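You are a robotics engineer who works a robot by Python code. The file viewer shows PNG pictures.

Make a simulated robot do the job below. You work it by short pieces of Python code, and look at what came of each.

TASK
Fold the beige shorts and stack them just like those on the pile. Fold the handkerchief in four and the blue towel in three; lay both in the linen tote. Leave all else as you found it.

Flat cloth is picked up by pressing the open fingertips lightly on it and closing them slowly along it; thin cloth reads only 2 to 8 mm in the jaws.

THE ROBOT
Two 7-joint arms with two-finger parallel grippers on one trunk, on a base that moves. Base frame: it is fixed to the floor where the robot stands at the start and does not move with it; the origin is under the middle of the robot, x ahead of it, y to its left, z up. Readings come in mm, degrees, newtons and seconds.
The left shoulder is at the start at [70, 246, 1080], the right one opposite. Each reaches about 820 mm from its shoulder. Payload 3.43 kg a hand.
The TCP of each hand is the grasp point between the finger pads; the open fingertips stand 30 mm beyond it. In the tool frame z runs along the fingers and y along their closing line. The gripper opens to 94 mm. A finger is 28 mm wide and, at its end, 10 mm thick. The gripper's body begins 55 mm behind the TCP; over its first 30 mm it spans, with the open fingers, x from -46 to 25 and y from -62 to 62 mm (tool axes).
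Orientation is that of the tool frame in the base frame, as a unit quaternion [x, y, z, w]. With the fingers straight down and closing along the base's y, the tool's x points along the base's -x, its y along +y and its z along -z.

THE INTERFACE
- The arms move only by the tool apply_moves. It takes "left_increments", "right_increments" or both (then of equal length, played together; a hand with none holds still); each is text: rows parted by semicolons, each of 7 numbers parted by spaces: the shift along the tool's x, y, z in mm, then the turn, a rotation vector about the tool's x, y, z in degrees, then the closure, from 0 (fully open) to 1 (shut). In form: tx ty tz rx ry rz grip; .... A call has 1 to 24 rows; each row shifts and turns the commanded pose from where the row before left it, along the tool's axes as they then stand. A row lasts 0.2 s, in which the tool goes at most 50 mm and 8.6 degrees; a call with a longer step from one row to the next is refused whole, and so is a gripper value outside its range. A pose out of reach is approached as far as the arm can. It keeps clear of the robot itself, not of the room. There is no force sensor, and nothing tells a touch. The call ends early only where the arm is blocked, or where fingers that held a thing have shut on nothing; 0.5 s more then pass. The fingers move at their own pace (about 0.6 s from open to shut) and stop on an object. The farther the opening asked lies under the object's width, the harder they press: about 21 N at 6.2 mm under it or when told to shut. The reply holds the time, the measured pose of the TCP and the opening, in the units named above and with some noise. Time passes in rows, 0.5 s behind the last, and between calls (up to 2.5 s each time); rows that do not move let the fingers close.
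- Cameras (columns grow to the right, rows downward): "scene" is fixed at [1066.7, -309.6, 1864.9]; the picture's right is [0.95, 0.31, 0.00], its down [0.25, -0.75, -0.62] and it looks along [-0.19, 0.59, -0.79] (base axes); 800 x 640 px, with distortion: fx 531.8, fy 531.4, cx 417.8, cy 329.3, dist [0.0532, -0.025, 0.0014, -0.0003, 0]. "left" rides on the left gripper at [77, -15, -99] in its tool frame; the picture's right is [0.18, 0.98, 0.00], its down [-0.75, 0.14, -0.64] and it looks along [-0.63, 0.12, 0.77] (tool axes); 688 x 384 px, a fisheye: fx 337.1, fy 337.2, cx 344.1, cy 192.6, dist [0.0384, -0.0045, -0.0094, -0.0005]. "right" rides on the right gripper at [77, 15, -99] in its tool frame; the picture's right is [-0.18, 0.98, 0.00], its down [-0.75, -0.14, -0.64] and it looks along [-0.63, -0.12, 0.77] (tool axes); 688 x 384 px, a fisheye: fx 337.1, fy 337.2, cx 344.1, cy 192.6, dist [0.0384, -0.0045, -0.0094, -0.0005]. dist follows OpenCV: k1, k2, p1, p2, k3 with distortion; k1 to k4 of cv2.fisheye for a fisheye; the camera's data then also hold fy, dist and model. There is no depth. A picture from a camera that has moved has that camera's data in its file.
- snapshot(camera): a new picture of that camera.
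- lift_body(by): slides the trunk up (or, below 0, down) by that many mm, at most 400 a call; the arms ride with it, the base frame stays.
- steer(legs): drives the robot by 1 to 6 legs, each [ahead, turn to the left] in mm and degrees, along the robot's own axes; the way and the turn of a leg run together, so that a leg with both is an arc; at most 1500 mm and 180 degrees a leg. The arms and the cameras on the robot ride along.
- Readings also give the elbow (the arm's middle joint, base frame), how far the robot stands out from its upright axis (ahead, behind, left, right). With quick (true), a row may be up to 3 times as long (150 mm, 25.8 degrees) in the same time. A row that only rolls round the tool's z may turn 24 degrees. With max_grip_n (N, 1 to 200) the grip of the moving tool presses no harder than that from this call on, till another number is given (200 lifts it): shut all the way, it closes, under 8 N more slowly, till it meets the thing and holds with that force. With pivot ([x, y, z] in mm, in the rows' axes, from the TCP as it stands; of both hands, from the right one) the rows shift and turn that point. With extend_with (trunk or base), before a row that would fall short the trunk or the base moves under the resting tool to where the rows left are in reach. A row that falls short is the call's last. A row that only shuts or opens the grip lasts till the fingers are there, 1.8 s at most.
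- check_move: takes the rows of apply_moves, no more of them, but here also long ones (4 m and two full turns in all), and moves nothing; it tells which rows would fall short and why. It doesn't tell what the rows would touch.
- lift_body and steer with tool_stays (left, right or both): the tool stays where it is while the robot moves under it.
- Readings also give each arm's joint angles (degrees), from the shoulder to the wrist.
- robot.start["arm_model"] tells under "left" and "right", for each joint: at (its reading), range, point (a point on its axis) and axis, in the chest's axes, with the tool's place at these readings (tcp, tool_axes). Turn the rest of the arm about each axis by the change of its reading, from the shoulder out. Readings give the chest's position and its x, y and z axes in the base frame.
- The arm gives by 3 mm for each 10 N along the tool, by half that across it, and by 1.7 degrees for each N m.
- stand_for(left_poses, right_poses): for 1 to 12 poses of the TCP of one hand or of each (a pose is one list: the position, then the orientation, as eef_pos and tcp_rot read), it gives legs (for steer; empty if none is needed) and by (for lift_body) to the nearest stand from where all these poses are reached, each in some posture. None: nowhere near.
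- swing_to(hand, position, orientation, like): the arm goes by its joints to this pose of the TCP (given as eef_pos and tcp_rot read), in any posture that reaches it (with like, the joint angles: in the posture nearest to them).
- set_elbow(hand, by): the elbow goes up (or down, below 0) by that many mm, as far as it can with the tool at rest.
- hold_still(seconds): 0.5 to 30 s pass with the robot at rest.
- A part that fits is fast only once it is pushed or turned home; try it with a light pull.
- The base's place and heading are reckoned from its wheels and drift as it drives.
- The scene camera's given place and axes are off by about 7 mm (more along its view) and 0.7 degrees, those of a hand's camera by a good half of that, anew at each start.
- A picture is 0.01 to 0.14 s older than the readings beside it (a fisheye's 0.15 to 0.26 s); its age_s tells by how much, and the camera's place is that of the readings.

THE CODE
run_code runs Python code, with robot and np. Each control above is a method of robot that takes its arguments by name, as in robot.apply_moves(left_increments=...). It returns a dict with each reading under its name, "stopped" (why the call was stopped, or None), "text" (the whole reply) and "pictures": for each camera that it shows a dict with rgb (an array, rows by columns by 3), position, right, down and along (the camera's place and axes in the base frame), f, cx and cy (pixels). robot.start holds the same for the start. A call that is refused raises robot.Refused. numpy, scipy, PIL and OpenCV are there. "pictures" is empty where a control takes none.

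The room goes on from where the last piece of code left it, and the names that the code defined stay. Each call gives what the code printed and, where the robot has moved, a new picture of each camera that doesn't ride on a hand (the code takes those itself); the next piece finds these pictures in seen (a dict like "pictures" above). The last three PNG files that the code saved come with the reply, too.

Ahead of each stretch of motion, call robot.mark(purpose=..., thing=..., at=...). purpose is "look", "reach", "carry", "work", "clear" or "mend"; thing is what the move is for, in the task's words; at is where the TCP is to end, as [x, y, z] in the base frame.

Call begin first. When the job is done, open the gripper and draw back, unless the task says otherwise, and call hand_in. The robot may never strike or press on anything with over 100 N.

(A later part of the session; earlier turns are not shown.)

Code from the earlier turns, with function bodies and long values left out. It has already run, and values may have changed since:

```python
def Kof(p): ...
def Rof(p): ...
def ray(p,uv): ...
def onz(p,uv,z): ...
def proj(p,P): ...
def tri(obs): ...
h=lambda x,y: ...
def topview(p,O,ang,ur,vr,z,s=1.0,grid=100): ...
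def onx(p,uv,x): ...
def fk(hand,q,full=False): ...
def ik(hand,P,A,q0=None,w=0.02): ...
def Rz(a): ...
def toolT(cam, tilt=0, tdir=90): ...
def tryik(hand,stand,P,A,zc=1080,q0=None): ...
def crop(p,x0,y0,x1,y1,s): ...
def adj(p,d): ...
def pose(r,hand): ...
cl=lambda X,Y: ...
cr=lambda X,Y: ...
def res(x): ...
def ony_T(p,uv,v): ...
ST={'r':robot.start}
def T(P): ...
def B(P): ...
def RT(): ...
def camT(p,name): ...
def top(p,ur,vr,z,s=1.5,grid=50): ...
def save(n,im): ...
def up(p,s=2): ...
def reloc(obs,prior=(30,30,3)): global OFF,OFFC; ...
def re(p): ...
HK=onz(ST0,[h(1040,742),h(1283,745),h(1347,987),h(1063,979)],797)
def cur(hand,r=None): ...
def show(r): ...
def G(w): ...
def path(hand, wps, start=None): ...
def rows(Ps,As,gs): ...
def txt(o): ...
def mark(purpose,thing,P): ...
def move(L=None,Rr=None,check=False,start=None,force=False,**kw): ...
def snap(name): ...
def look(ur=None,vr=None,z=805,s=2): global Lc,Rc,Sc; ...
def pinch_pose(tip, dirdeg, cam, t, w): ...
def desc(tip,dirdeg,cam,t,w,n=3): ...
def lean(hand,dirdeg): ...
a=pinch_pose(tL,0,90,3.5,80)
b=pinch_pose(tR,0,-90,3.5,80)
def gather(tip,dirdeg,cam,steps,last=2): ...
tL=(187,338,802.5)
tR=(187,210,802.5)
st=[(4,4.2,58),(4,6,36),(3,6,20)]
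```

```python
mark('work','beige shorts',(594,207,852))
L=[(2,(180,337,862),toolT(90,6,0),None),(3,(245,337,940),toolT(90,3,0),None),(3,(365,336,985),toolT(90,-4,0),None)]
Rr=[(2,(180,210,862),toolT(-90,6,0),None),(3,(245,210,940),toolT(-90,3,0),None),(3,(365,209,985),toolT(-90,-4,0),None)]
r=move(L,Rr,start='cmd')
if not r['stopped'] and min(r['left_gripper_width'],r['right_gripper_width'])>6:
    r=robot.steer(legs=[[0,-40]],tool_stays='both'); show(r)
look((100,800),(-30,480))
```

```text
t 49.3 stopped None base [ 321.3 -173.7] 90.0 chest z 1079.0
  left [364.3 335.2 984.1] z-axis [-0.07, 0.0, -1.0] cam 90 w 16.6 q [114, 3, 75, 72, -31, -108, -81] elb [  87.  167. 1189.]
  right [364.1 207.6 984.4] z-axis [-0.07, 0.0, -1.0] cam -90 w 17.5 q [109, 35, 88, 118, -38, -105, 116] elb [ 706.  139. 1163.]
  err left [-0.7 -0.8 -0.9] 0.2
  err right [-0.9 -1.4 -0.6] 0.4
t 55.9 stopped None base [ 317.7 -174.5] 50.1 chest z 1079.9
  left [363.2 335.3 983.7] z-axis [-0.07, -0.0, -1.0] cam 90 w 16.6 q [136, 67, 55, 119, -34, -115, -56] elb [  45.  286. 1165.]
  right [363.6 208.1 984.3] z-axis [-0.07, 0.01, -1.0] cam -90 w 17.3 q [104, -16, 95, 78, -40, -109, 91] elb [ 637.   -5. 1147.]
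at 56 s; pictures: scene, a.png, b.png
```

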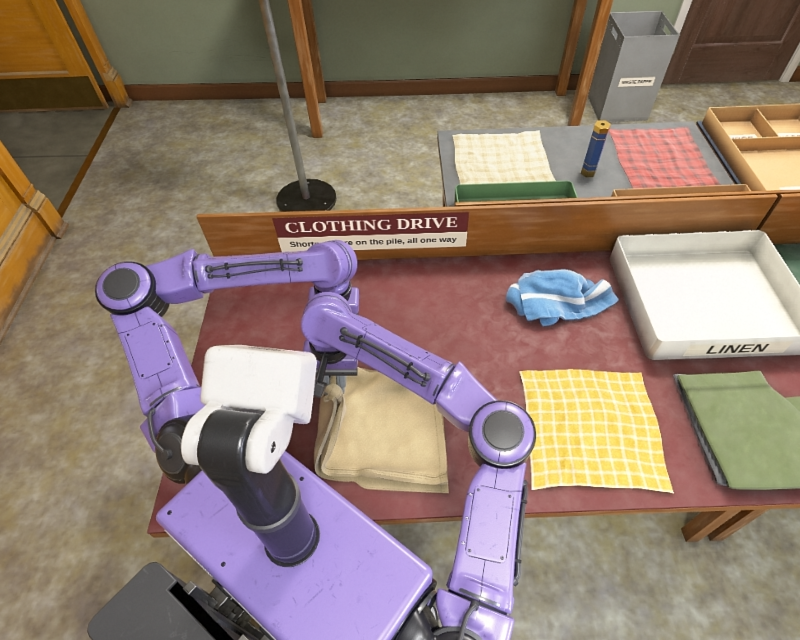

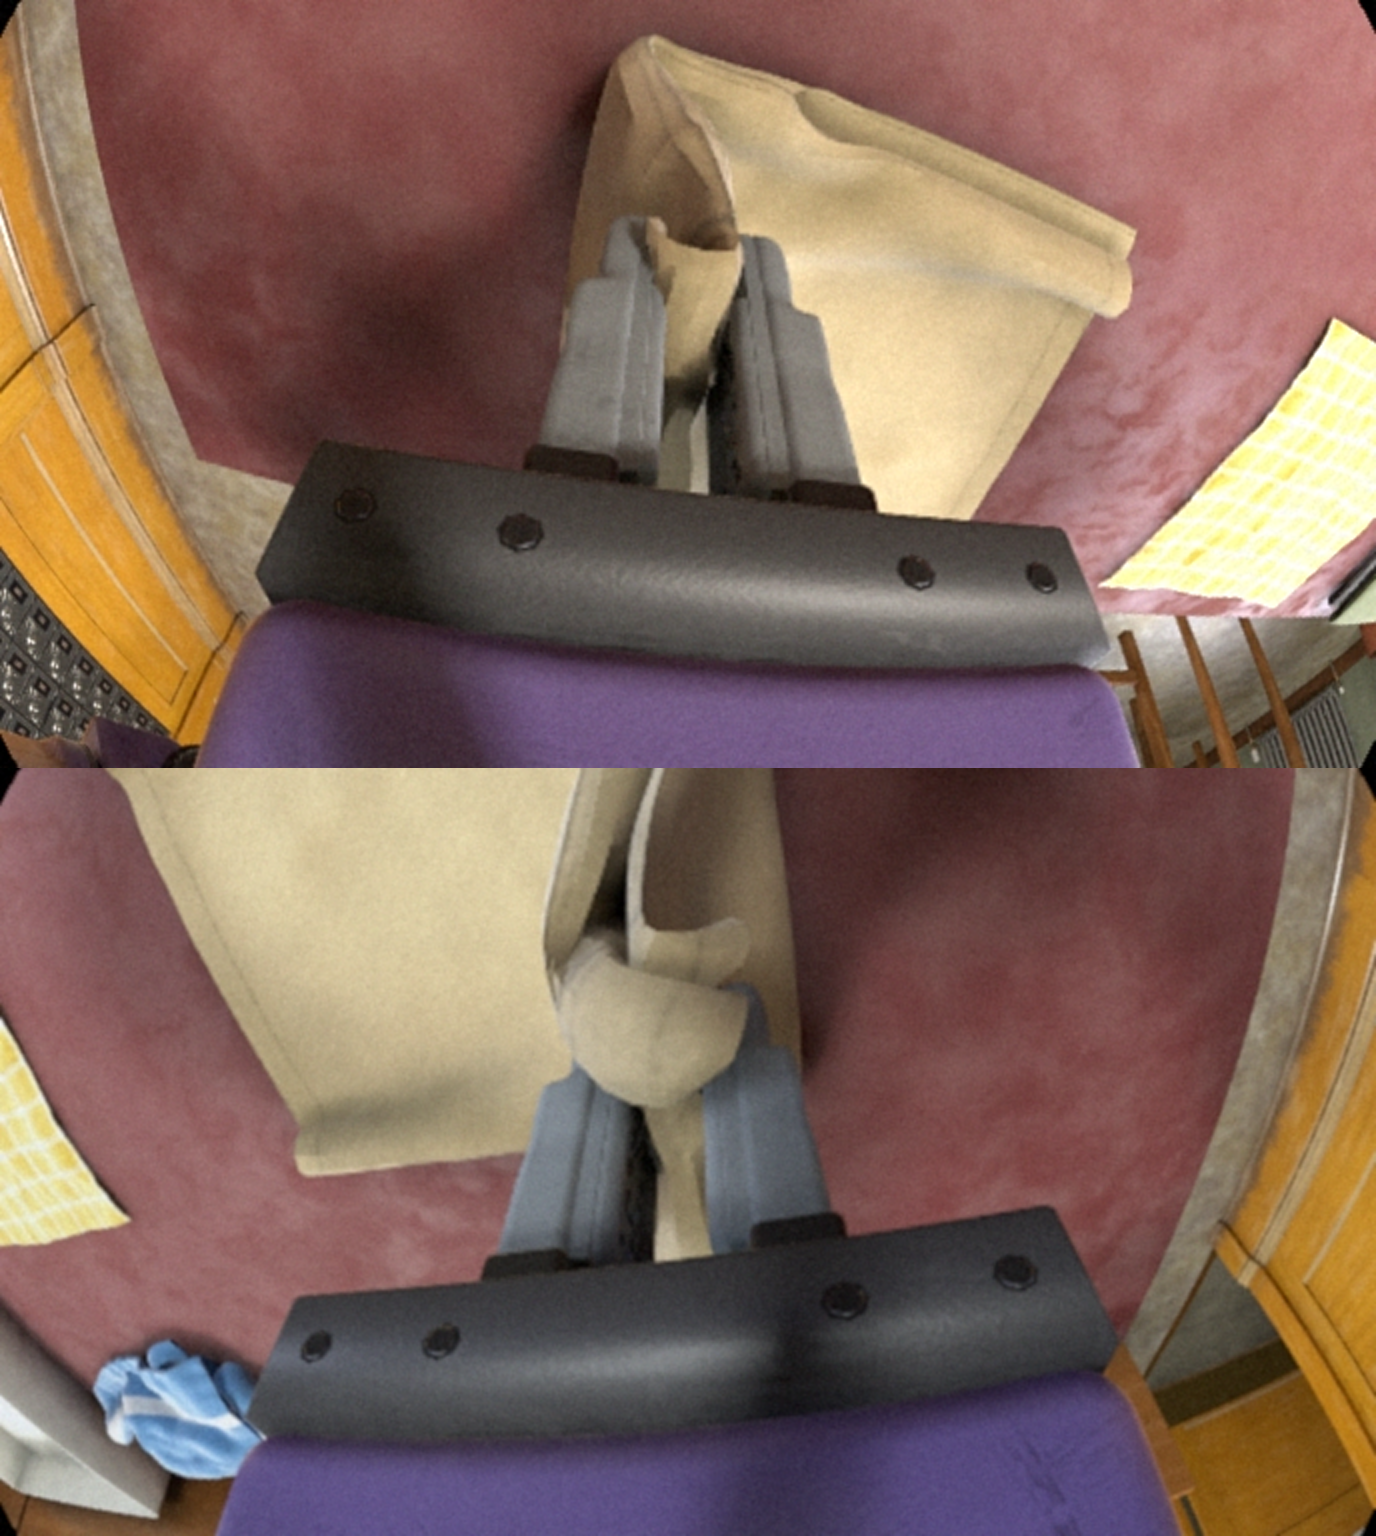

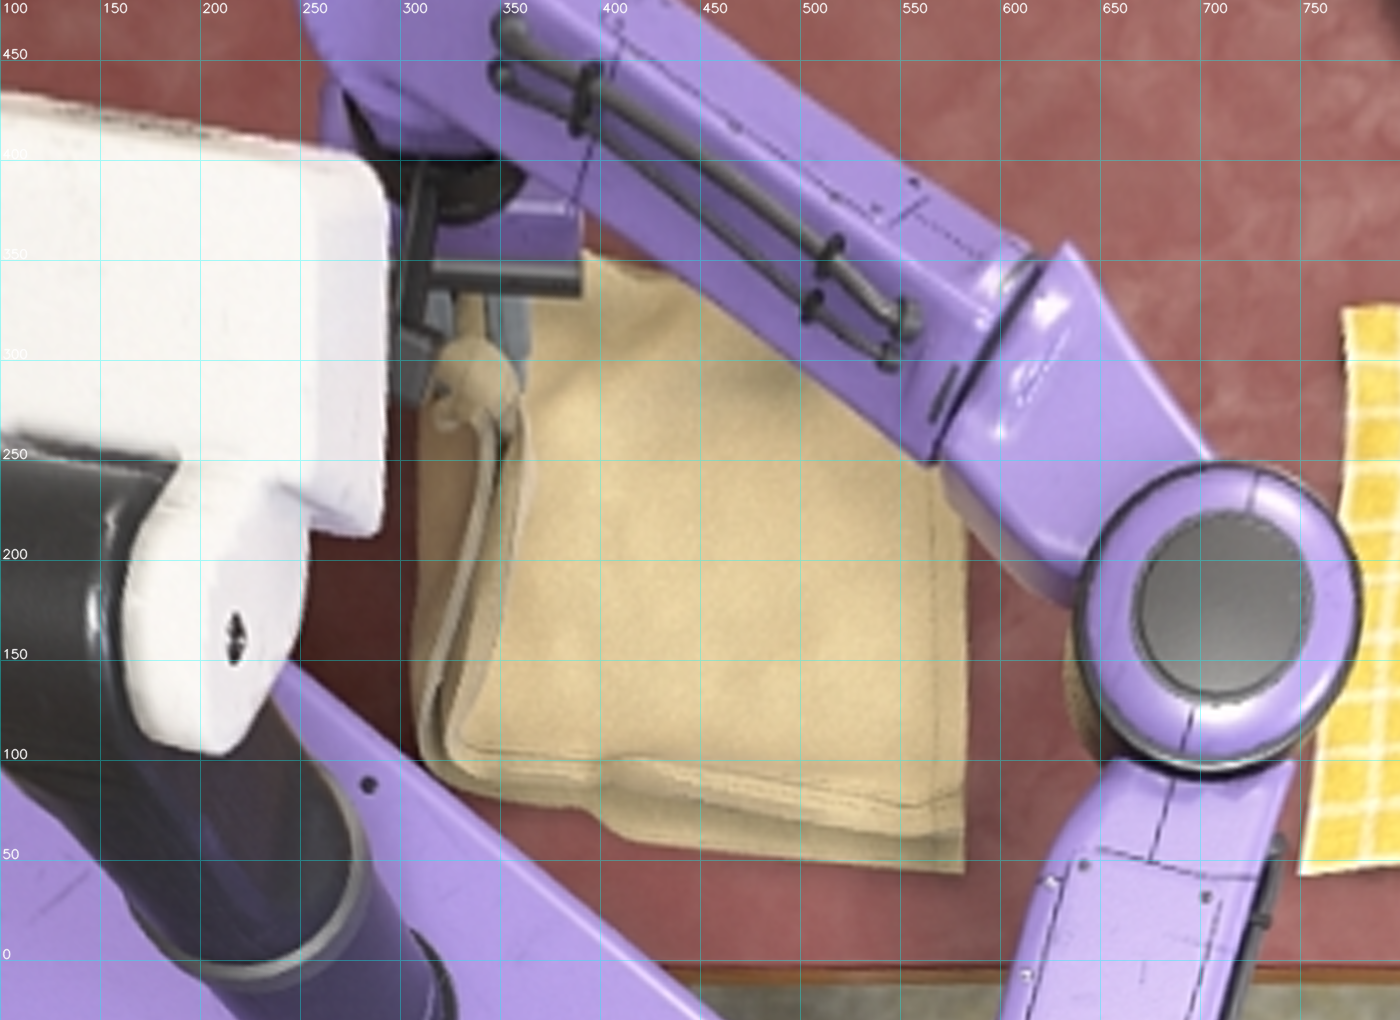

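```python
reloc([(Lc,h(1335,319),HK[0]),(Lc,h(1098,585),HK[3]),(Lc,h(1275,606),HK[2]),(Lc,h(196,459),(0,0,795)),(Rc,h(131,452),HK[0]),(Rc,h(160,750),(1085,697.5,875.6))])
show(ST['r'])
L=[(3,(480,335,960),toolT(90,-12,0),None),(3,(560,334,900),toolT(90,-19,0),None),(3,(590,334,856),toolT(90,-24,0),None)]
Rr=[(3,(480,208,960),toolT(-90,-12,0),None),(3,(560,207,900),toolT(-90,-19,0),None),(3,(590,207,856),toolT(-90,-24,0),None)]
r=move(L,Rr)
look((100,800),(-30,480))
```

```text
OFF [7.41, -16.36, -2.96] res [-0.3 -3.  -0.4 -0.9  0.1 -0.4  1.3 -0.   0.2 -0.9 -1.8 -0.7  0.2 -0.   0.1]
t 55.9 stopped None base [ 323.2 -175.1] 50.4 chest z 1079.9
  left [366.2 334.9 983.7] z-axis [-0.07, -0.0, -1.0] cam 90 w 16.6 q [136, 67, 55, 119, -34, -115, -56] elb [  48.  284. 1165.]
  right [367.2 207.7 984.3] z-axis [-0.07, 0.01, -1.0] cam -90 w 17.3 q [104, -16, 95, 78, -40, -109, 91] elb [ 642.   -4. 1147.]
t 58.3 stopped None base [ 323.2 -175.1] 50.5 chest z 1080.0
  left [589.8 334.1 856.5] z-axis [-0.4, -0.0, -0.91] cam 90 w 16.6 q [103, 7, 55, 59, -25, -115, -59] elb [ 354.  266. 1131.]
  right [590.3 206.9 856.3] z-axis [-0.4, -0.0, -0.92] cam -90 w 17.3 q [76, 19, 100, 86, -52, -101, 56] elb [ 787. -106. 1014.]
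  err left [-0.2  0.1  0.5] 0.2
  err right [ 0.3 -0.1  0.3] 0.3
at 58 s; pictures: scene, a.png, b.png
```

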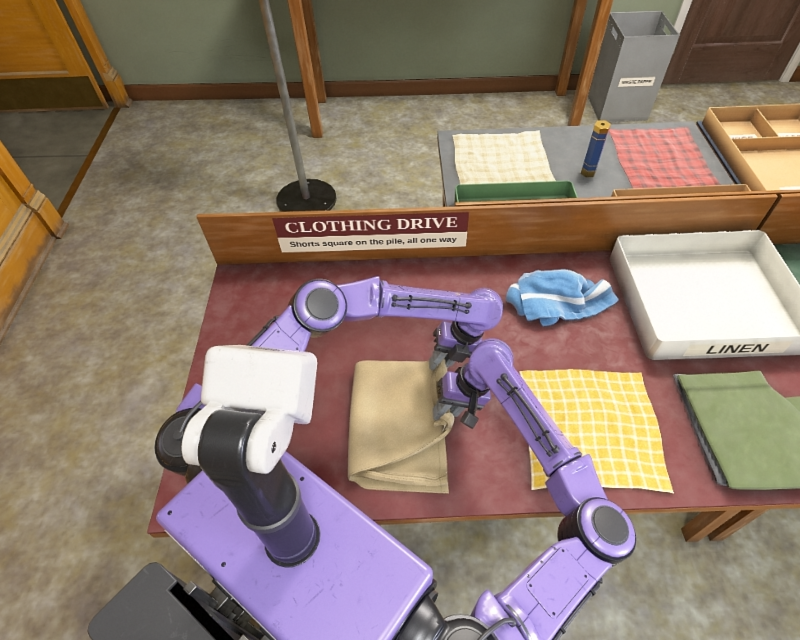

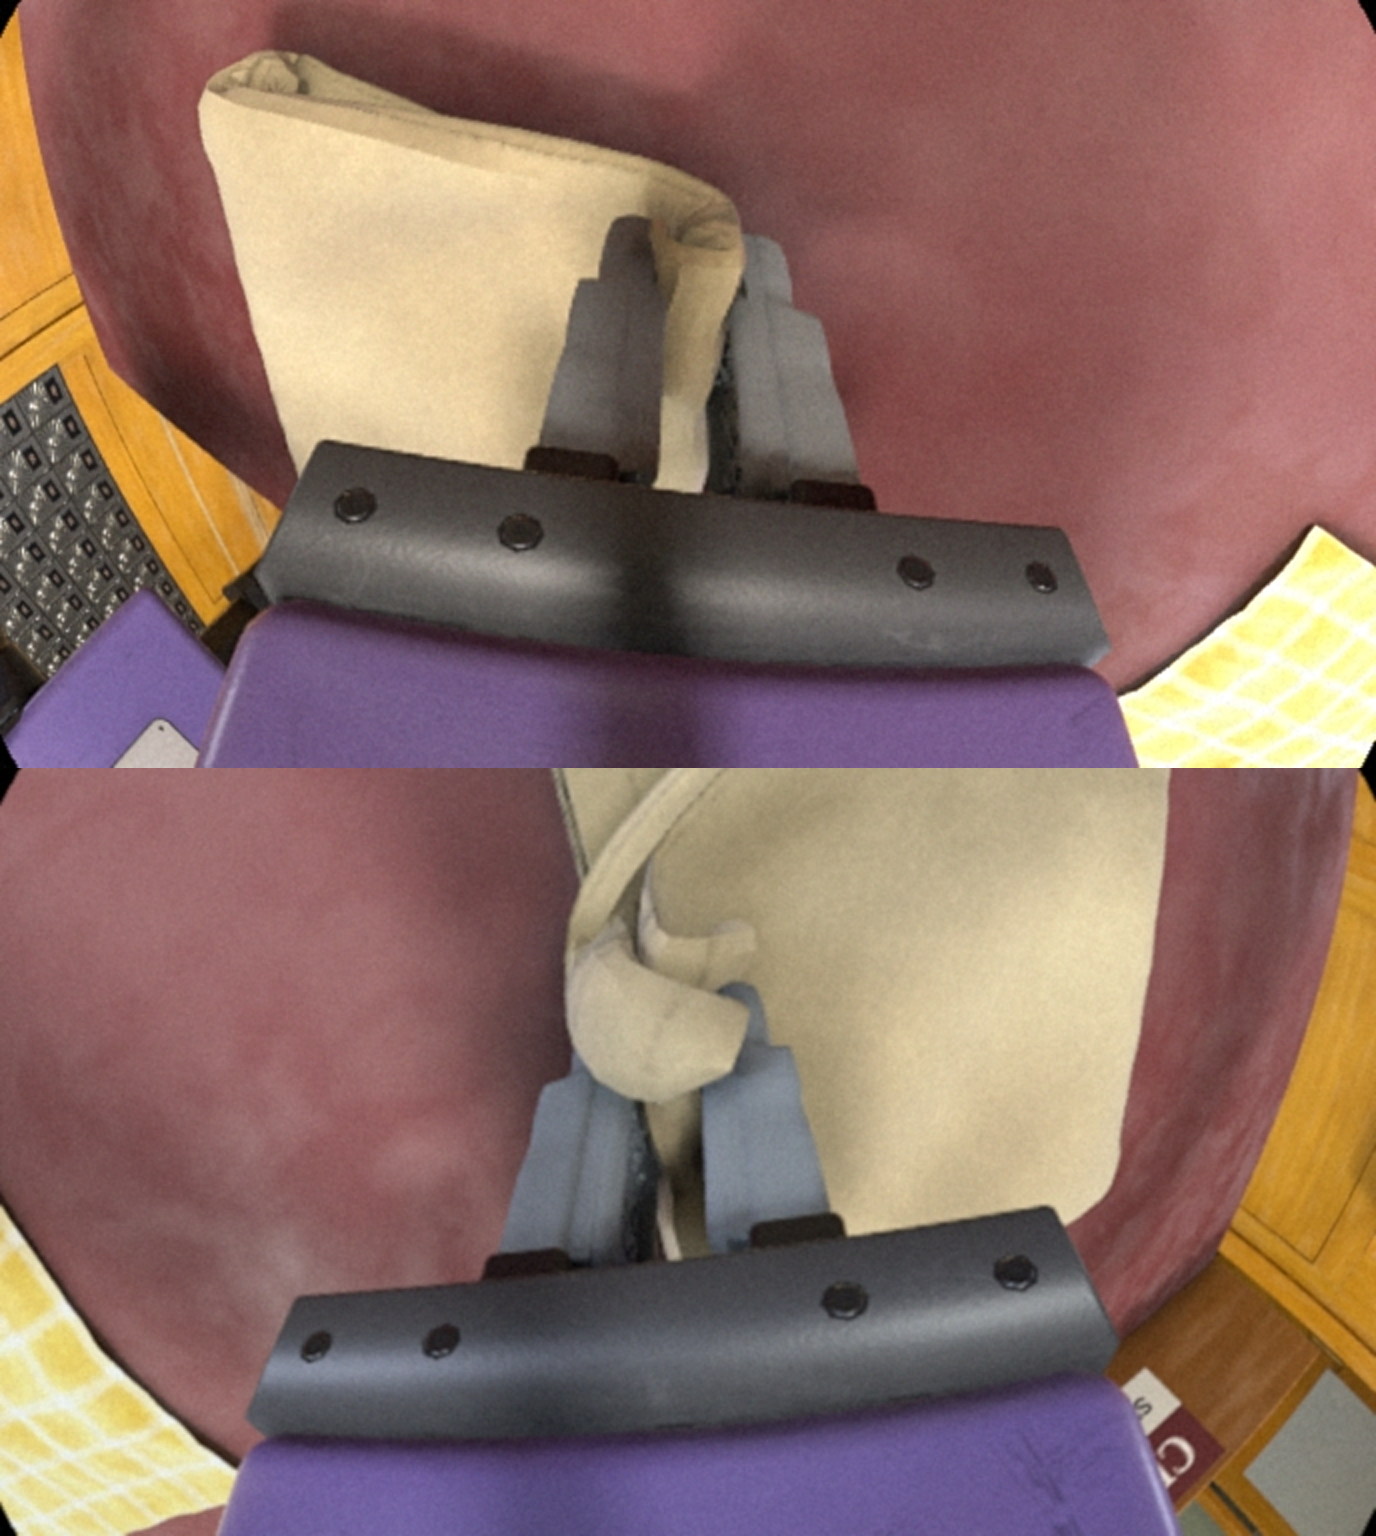

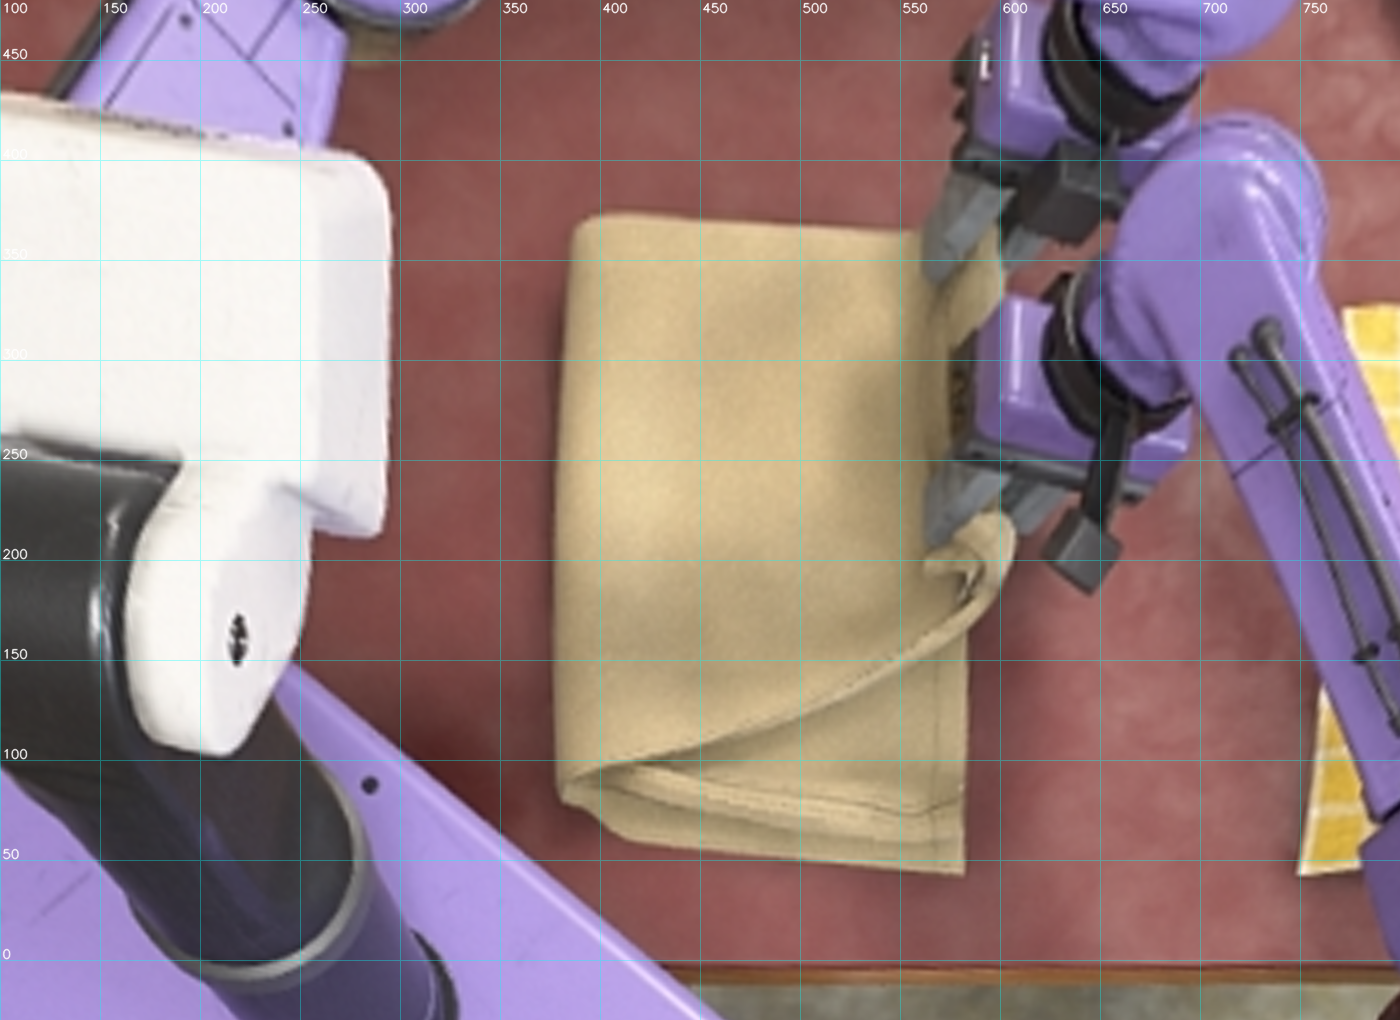

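```python
mark('clear','beige shorts',(655,207,852))
L=[(4,(616,334,852),toolT(90,-4,0),75),(3,(655,334,851),toolT(90,0,0),75)]
Rr=[(4,(616,207,852),toolT(-90,-4,0),75),(3,(655,207,851),toolT(-90,0,0),75)]
r=move(L,Rr)
look((100,800),(-30,480))
```

```text
t 60.3 stopped None base [ 323.2 -175.1] 50.5 chest z 1079.7
  left [655.4 334.2 850.8] z-axis [-0.0, 0.0, -1.0] cam 90 w 74.6 q [101, 12, 64, 64, -43, -88, -68] elb [ 334.  281. 1122.]
  right [655.1 206.6 850.6] z-axis [-0.01, -0.0, -1.0] cam -90 w 75.4 q [84, 19, 90, 87, -61, -107, 63] elb [ 790. -100. 1052.]
  err left [ 0.4  0.2 -0.2] 0.2
  err right [ 0.1 -0.4 -0.4] 0.5
at 60 s; pictures: scene, a.png, b.png
```

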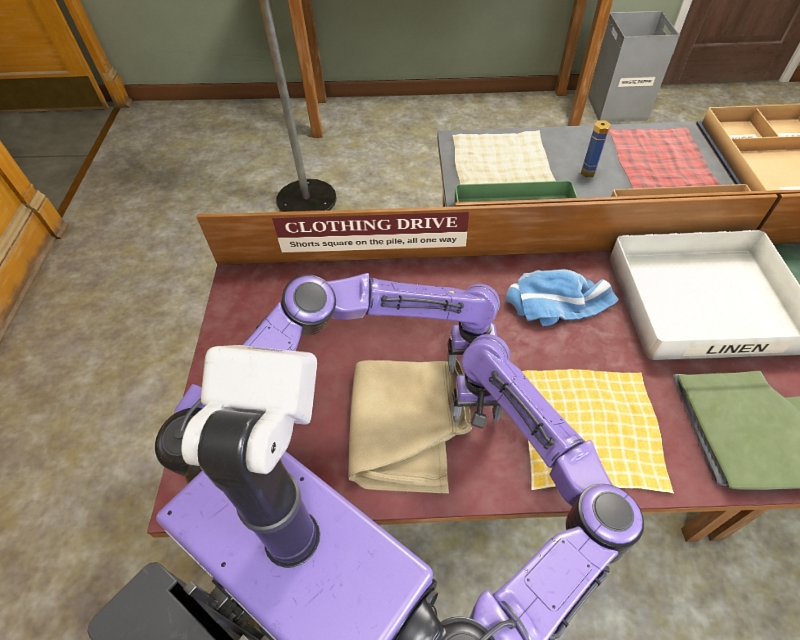

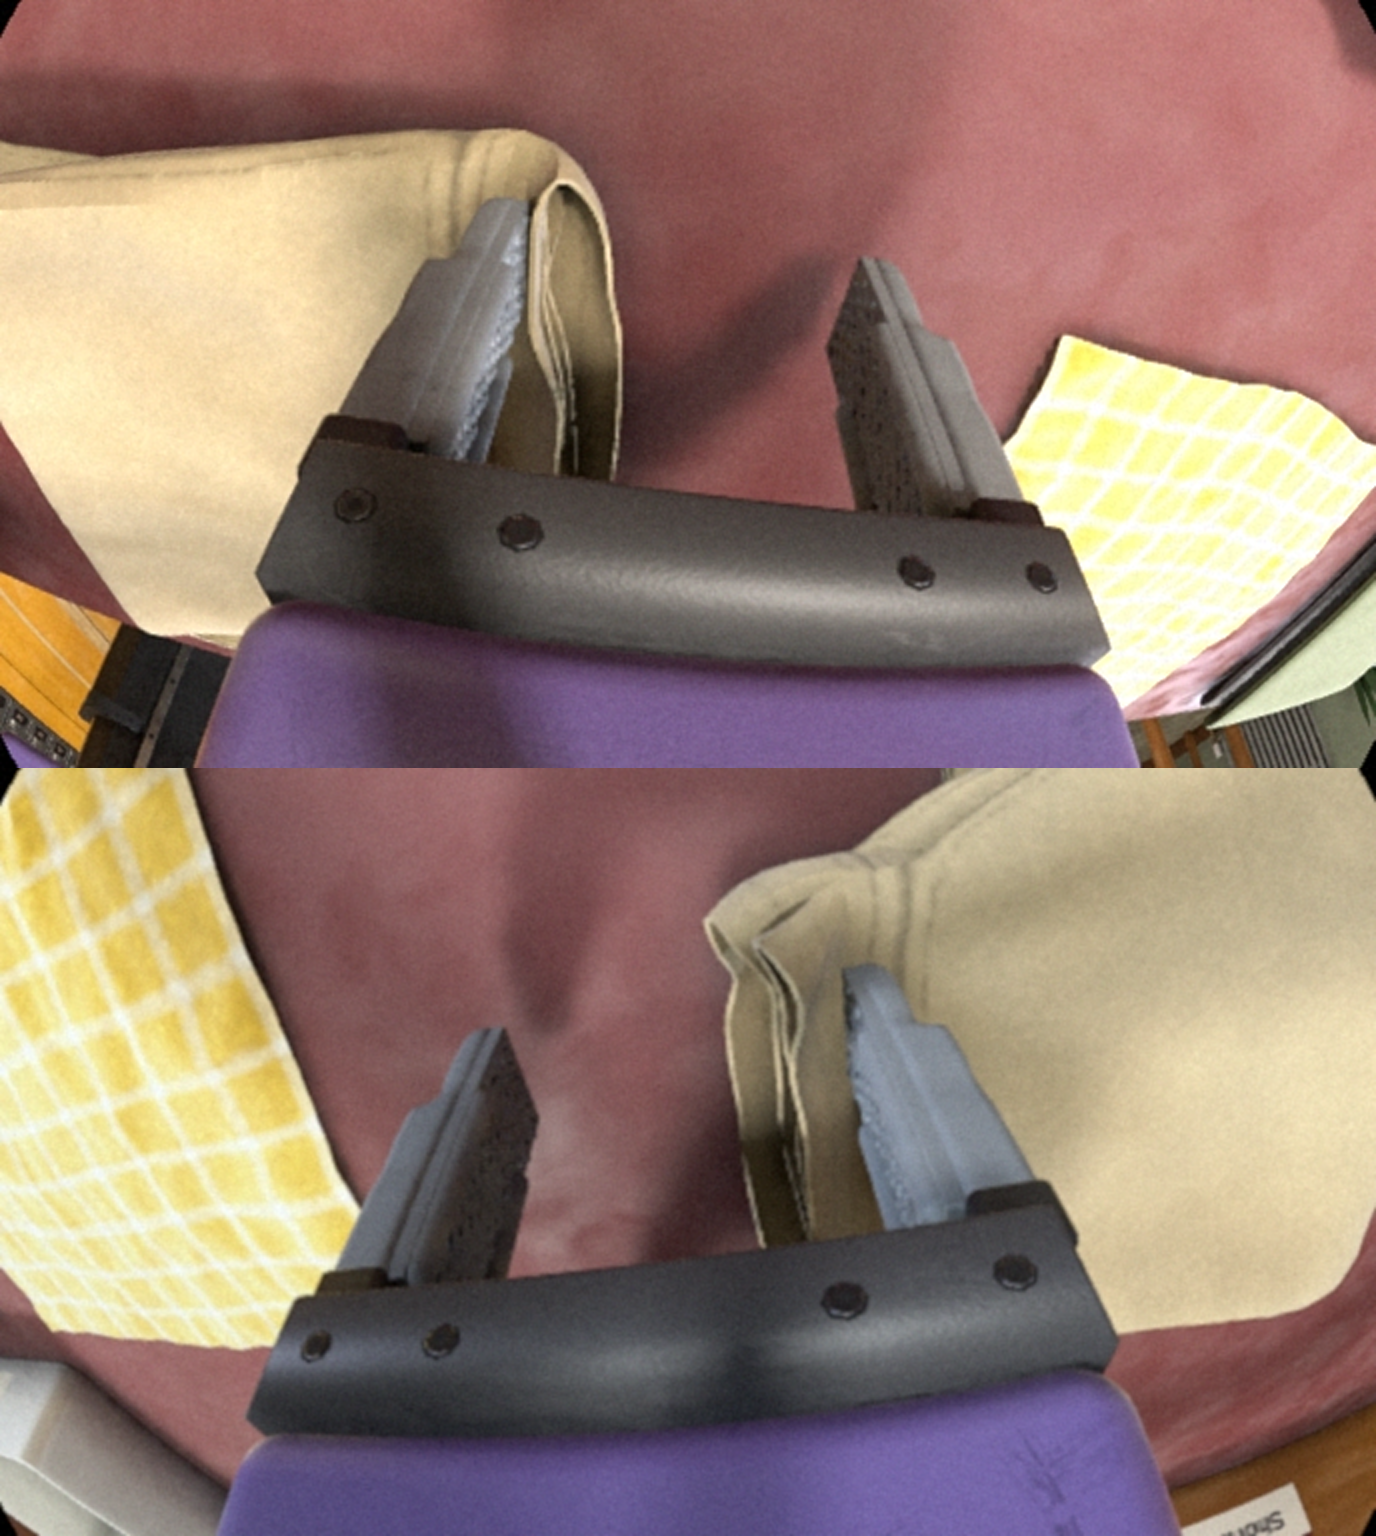

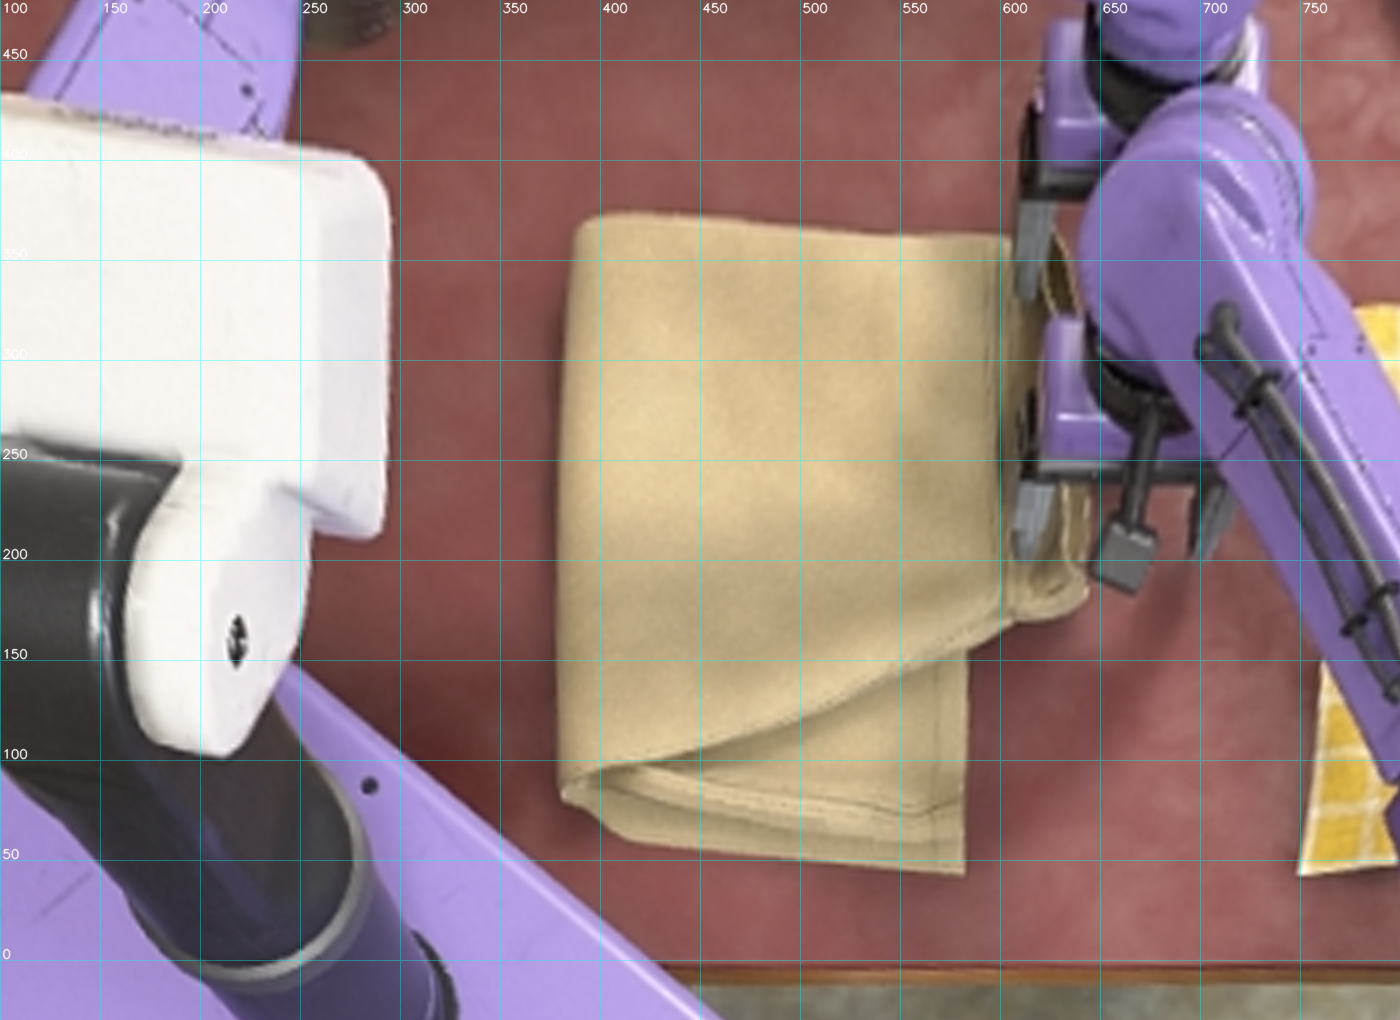

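```python
tL=(446,333,809); tR=(442,117,809)
pL,AL=pinch_pose(np.add(tL,[0,0,55]),0,90,6.5,76); pR,AR=pinch_pose(np.add(tR,[0,0,55]),0,-90,6.5,76)
mark('reach','beige shorts',pR)
L=[(2,(690,334,851),None,None),(2,(698,334,890),None,None),(4,(560,334,925),toolT(90,3,0),76),(4,pL,AL,76)]
Rr=[(2,(690,207,851),None,None),(2,(698,205,890),None,None),(4,(560,160,925),toolT(-90,3,0),76),(4,pR,AR,76)]
r=move(L,Rr)
look((100,800),(-30,480))
save('c',np.hstack([top(Lc,(330,700),(20,420),812,2),top(Rc,(330,700),(20,420),812,2)]))
```

```text
t 64.2 stopped None base [ 323.2 -175.1] 50.5 chest z 1079.9
  left [404.6 332.8 889.4] z-axis [0.11, 0.0, -0.99] cam 90 w 74.6 q [120, 69, 57, 122, -58, -88, -65] elb [  54.  297. 1130.]
  right [401.3 116.8 888.9] z-axis [0.12, 0.01, -0.99] cam -90 w 75.4 q [99, -8, 85, 105, -51, -106, 106] elb [ 685.  -16. 1123.]
  err left [-0.2 -0.2 -0.1] 0.2
  err right [ 0.4 -0.2 -0.6] 0.4
at 64 s; pictures: scene, a.png, b.png, c.png
```

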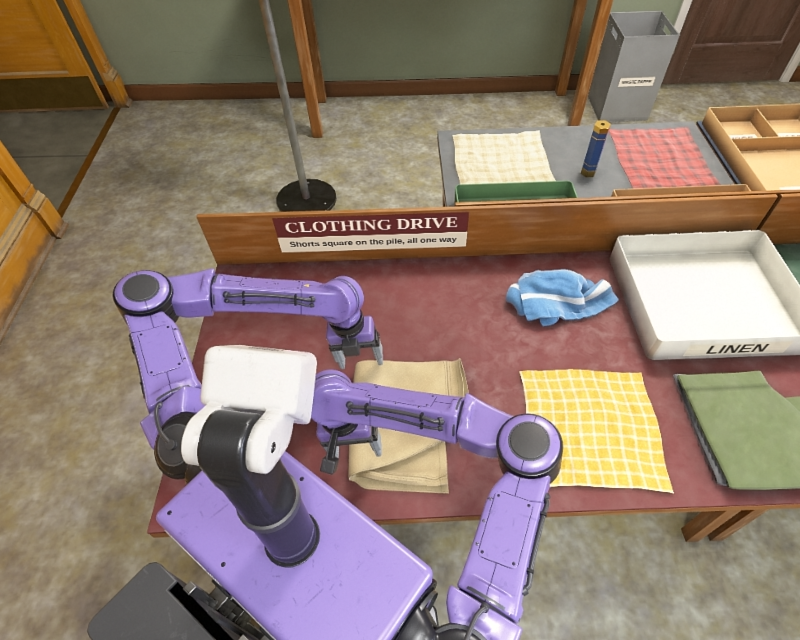

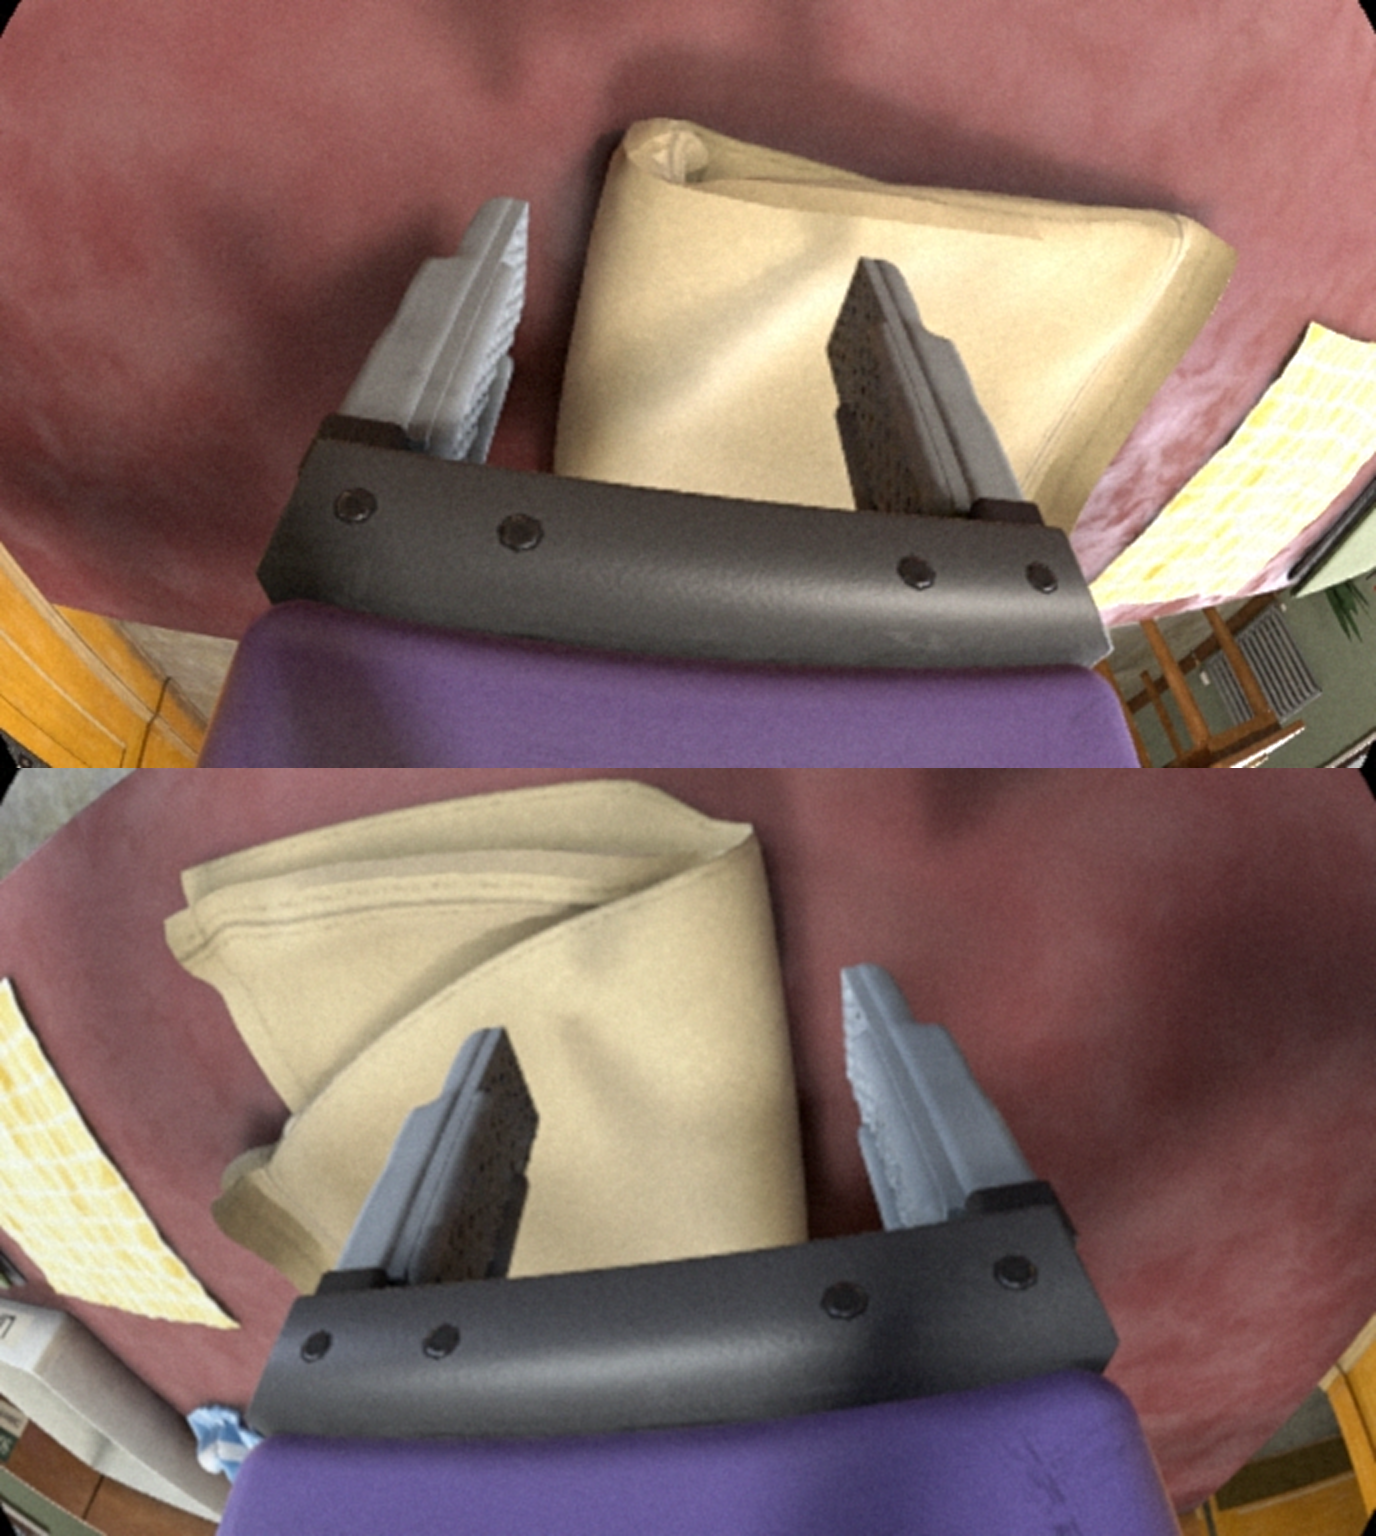

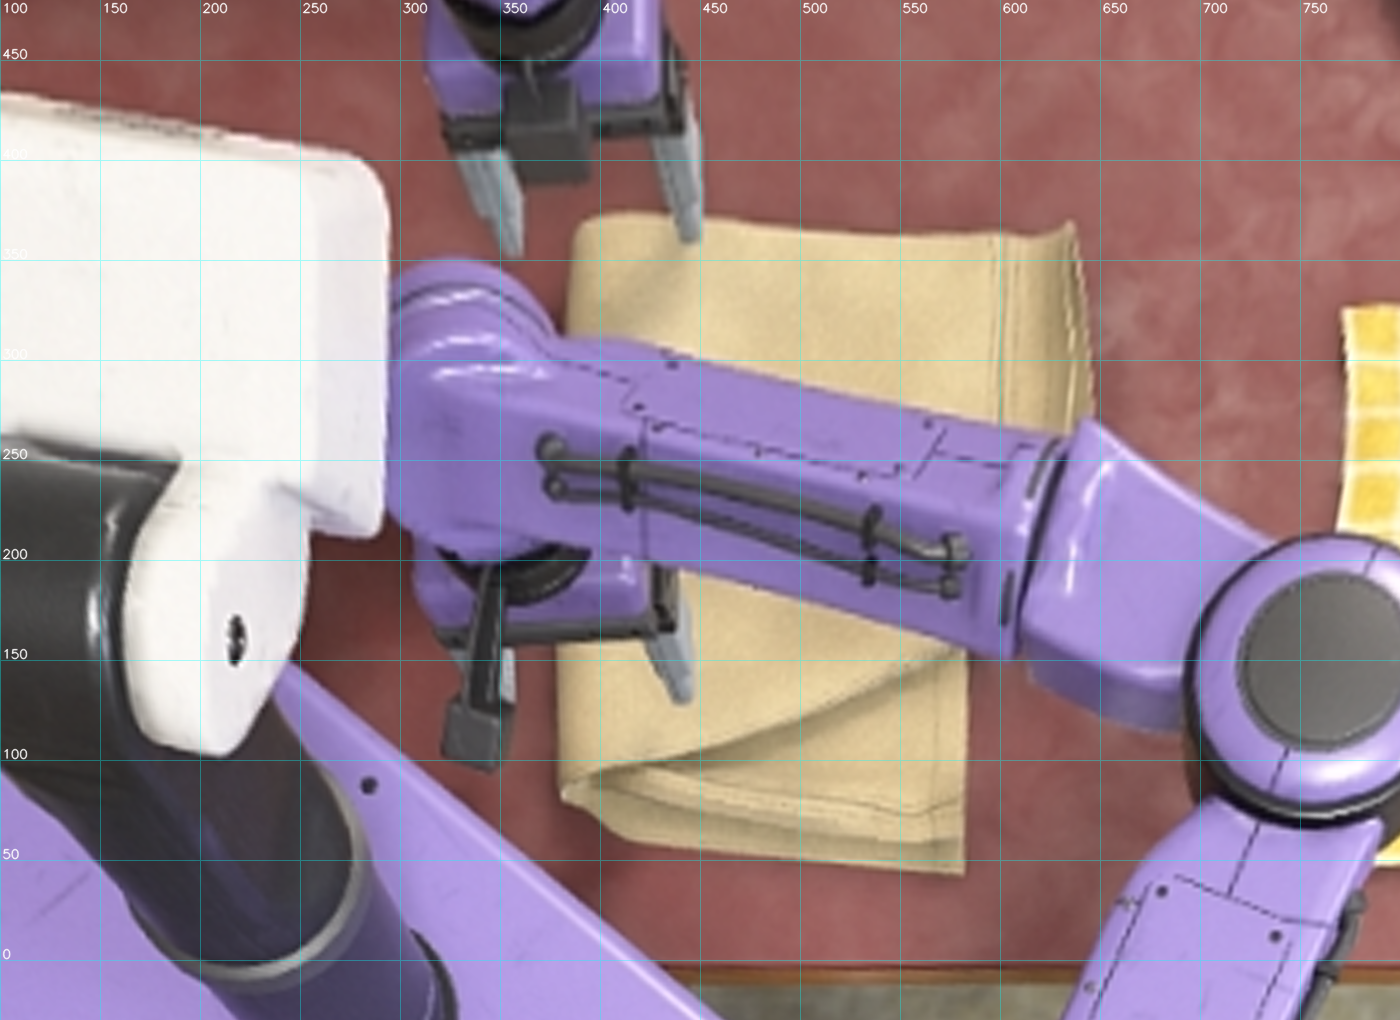

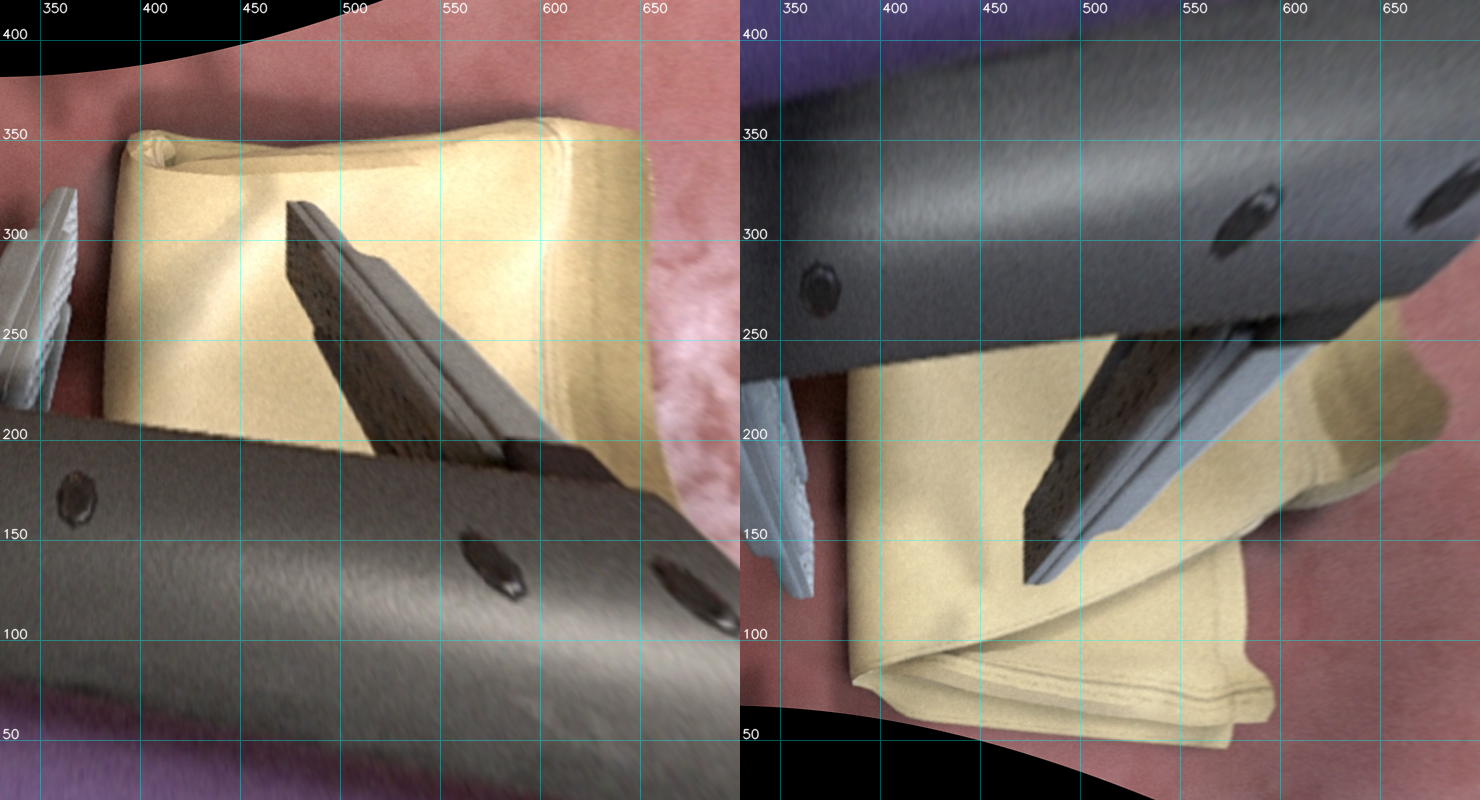

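```python
tL=(439,325,806.5); tR=(434,118,806.5)
mark('reach','beige shorts',pinch_pose(tR,0,-90,6.5,62)[0])
r=move(desc(tL,0,90,6.5,62),desc(tR,0,-90,6.5,62))
print(lean('left',0),lean('right',0))
look()
```

```text
t 65.6 stopped None base [ 323.2 -175.1] 50.5 chest z 1077.9
  left [405.1 324.9 834.7] z-axis [0.12, 0.0, -0.99] cam 90 w 61.9 q [114, 68, 54, 122, -68, -79, -66] elb [  60.  301. 1115.]
  right [399.9 117.9 834.7] z-axis [0.12, 0.0, -0.99] cam -90 w 62.2 q [94, -9, 79, 103, -59, -102, 104] elb [ 681.  -11. 1090.]
  err left [ 0.3 -0.1  1.9] 0.7
  err right [ 0.1 -0.1  1.9] 0.3
7.16 6.81
at 66 s; pictures: scene, a.png
```

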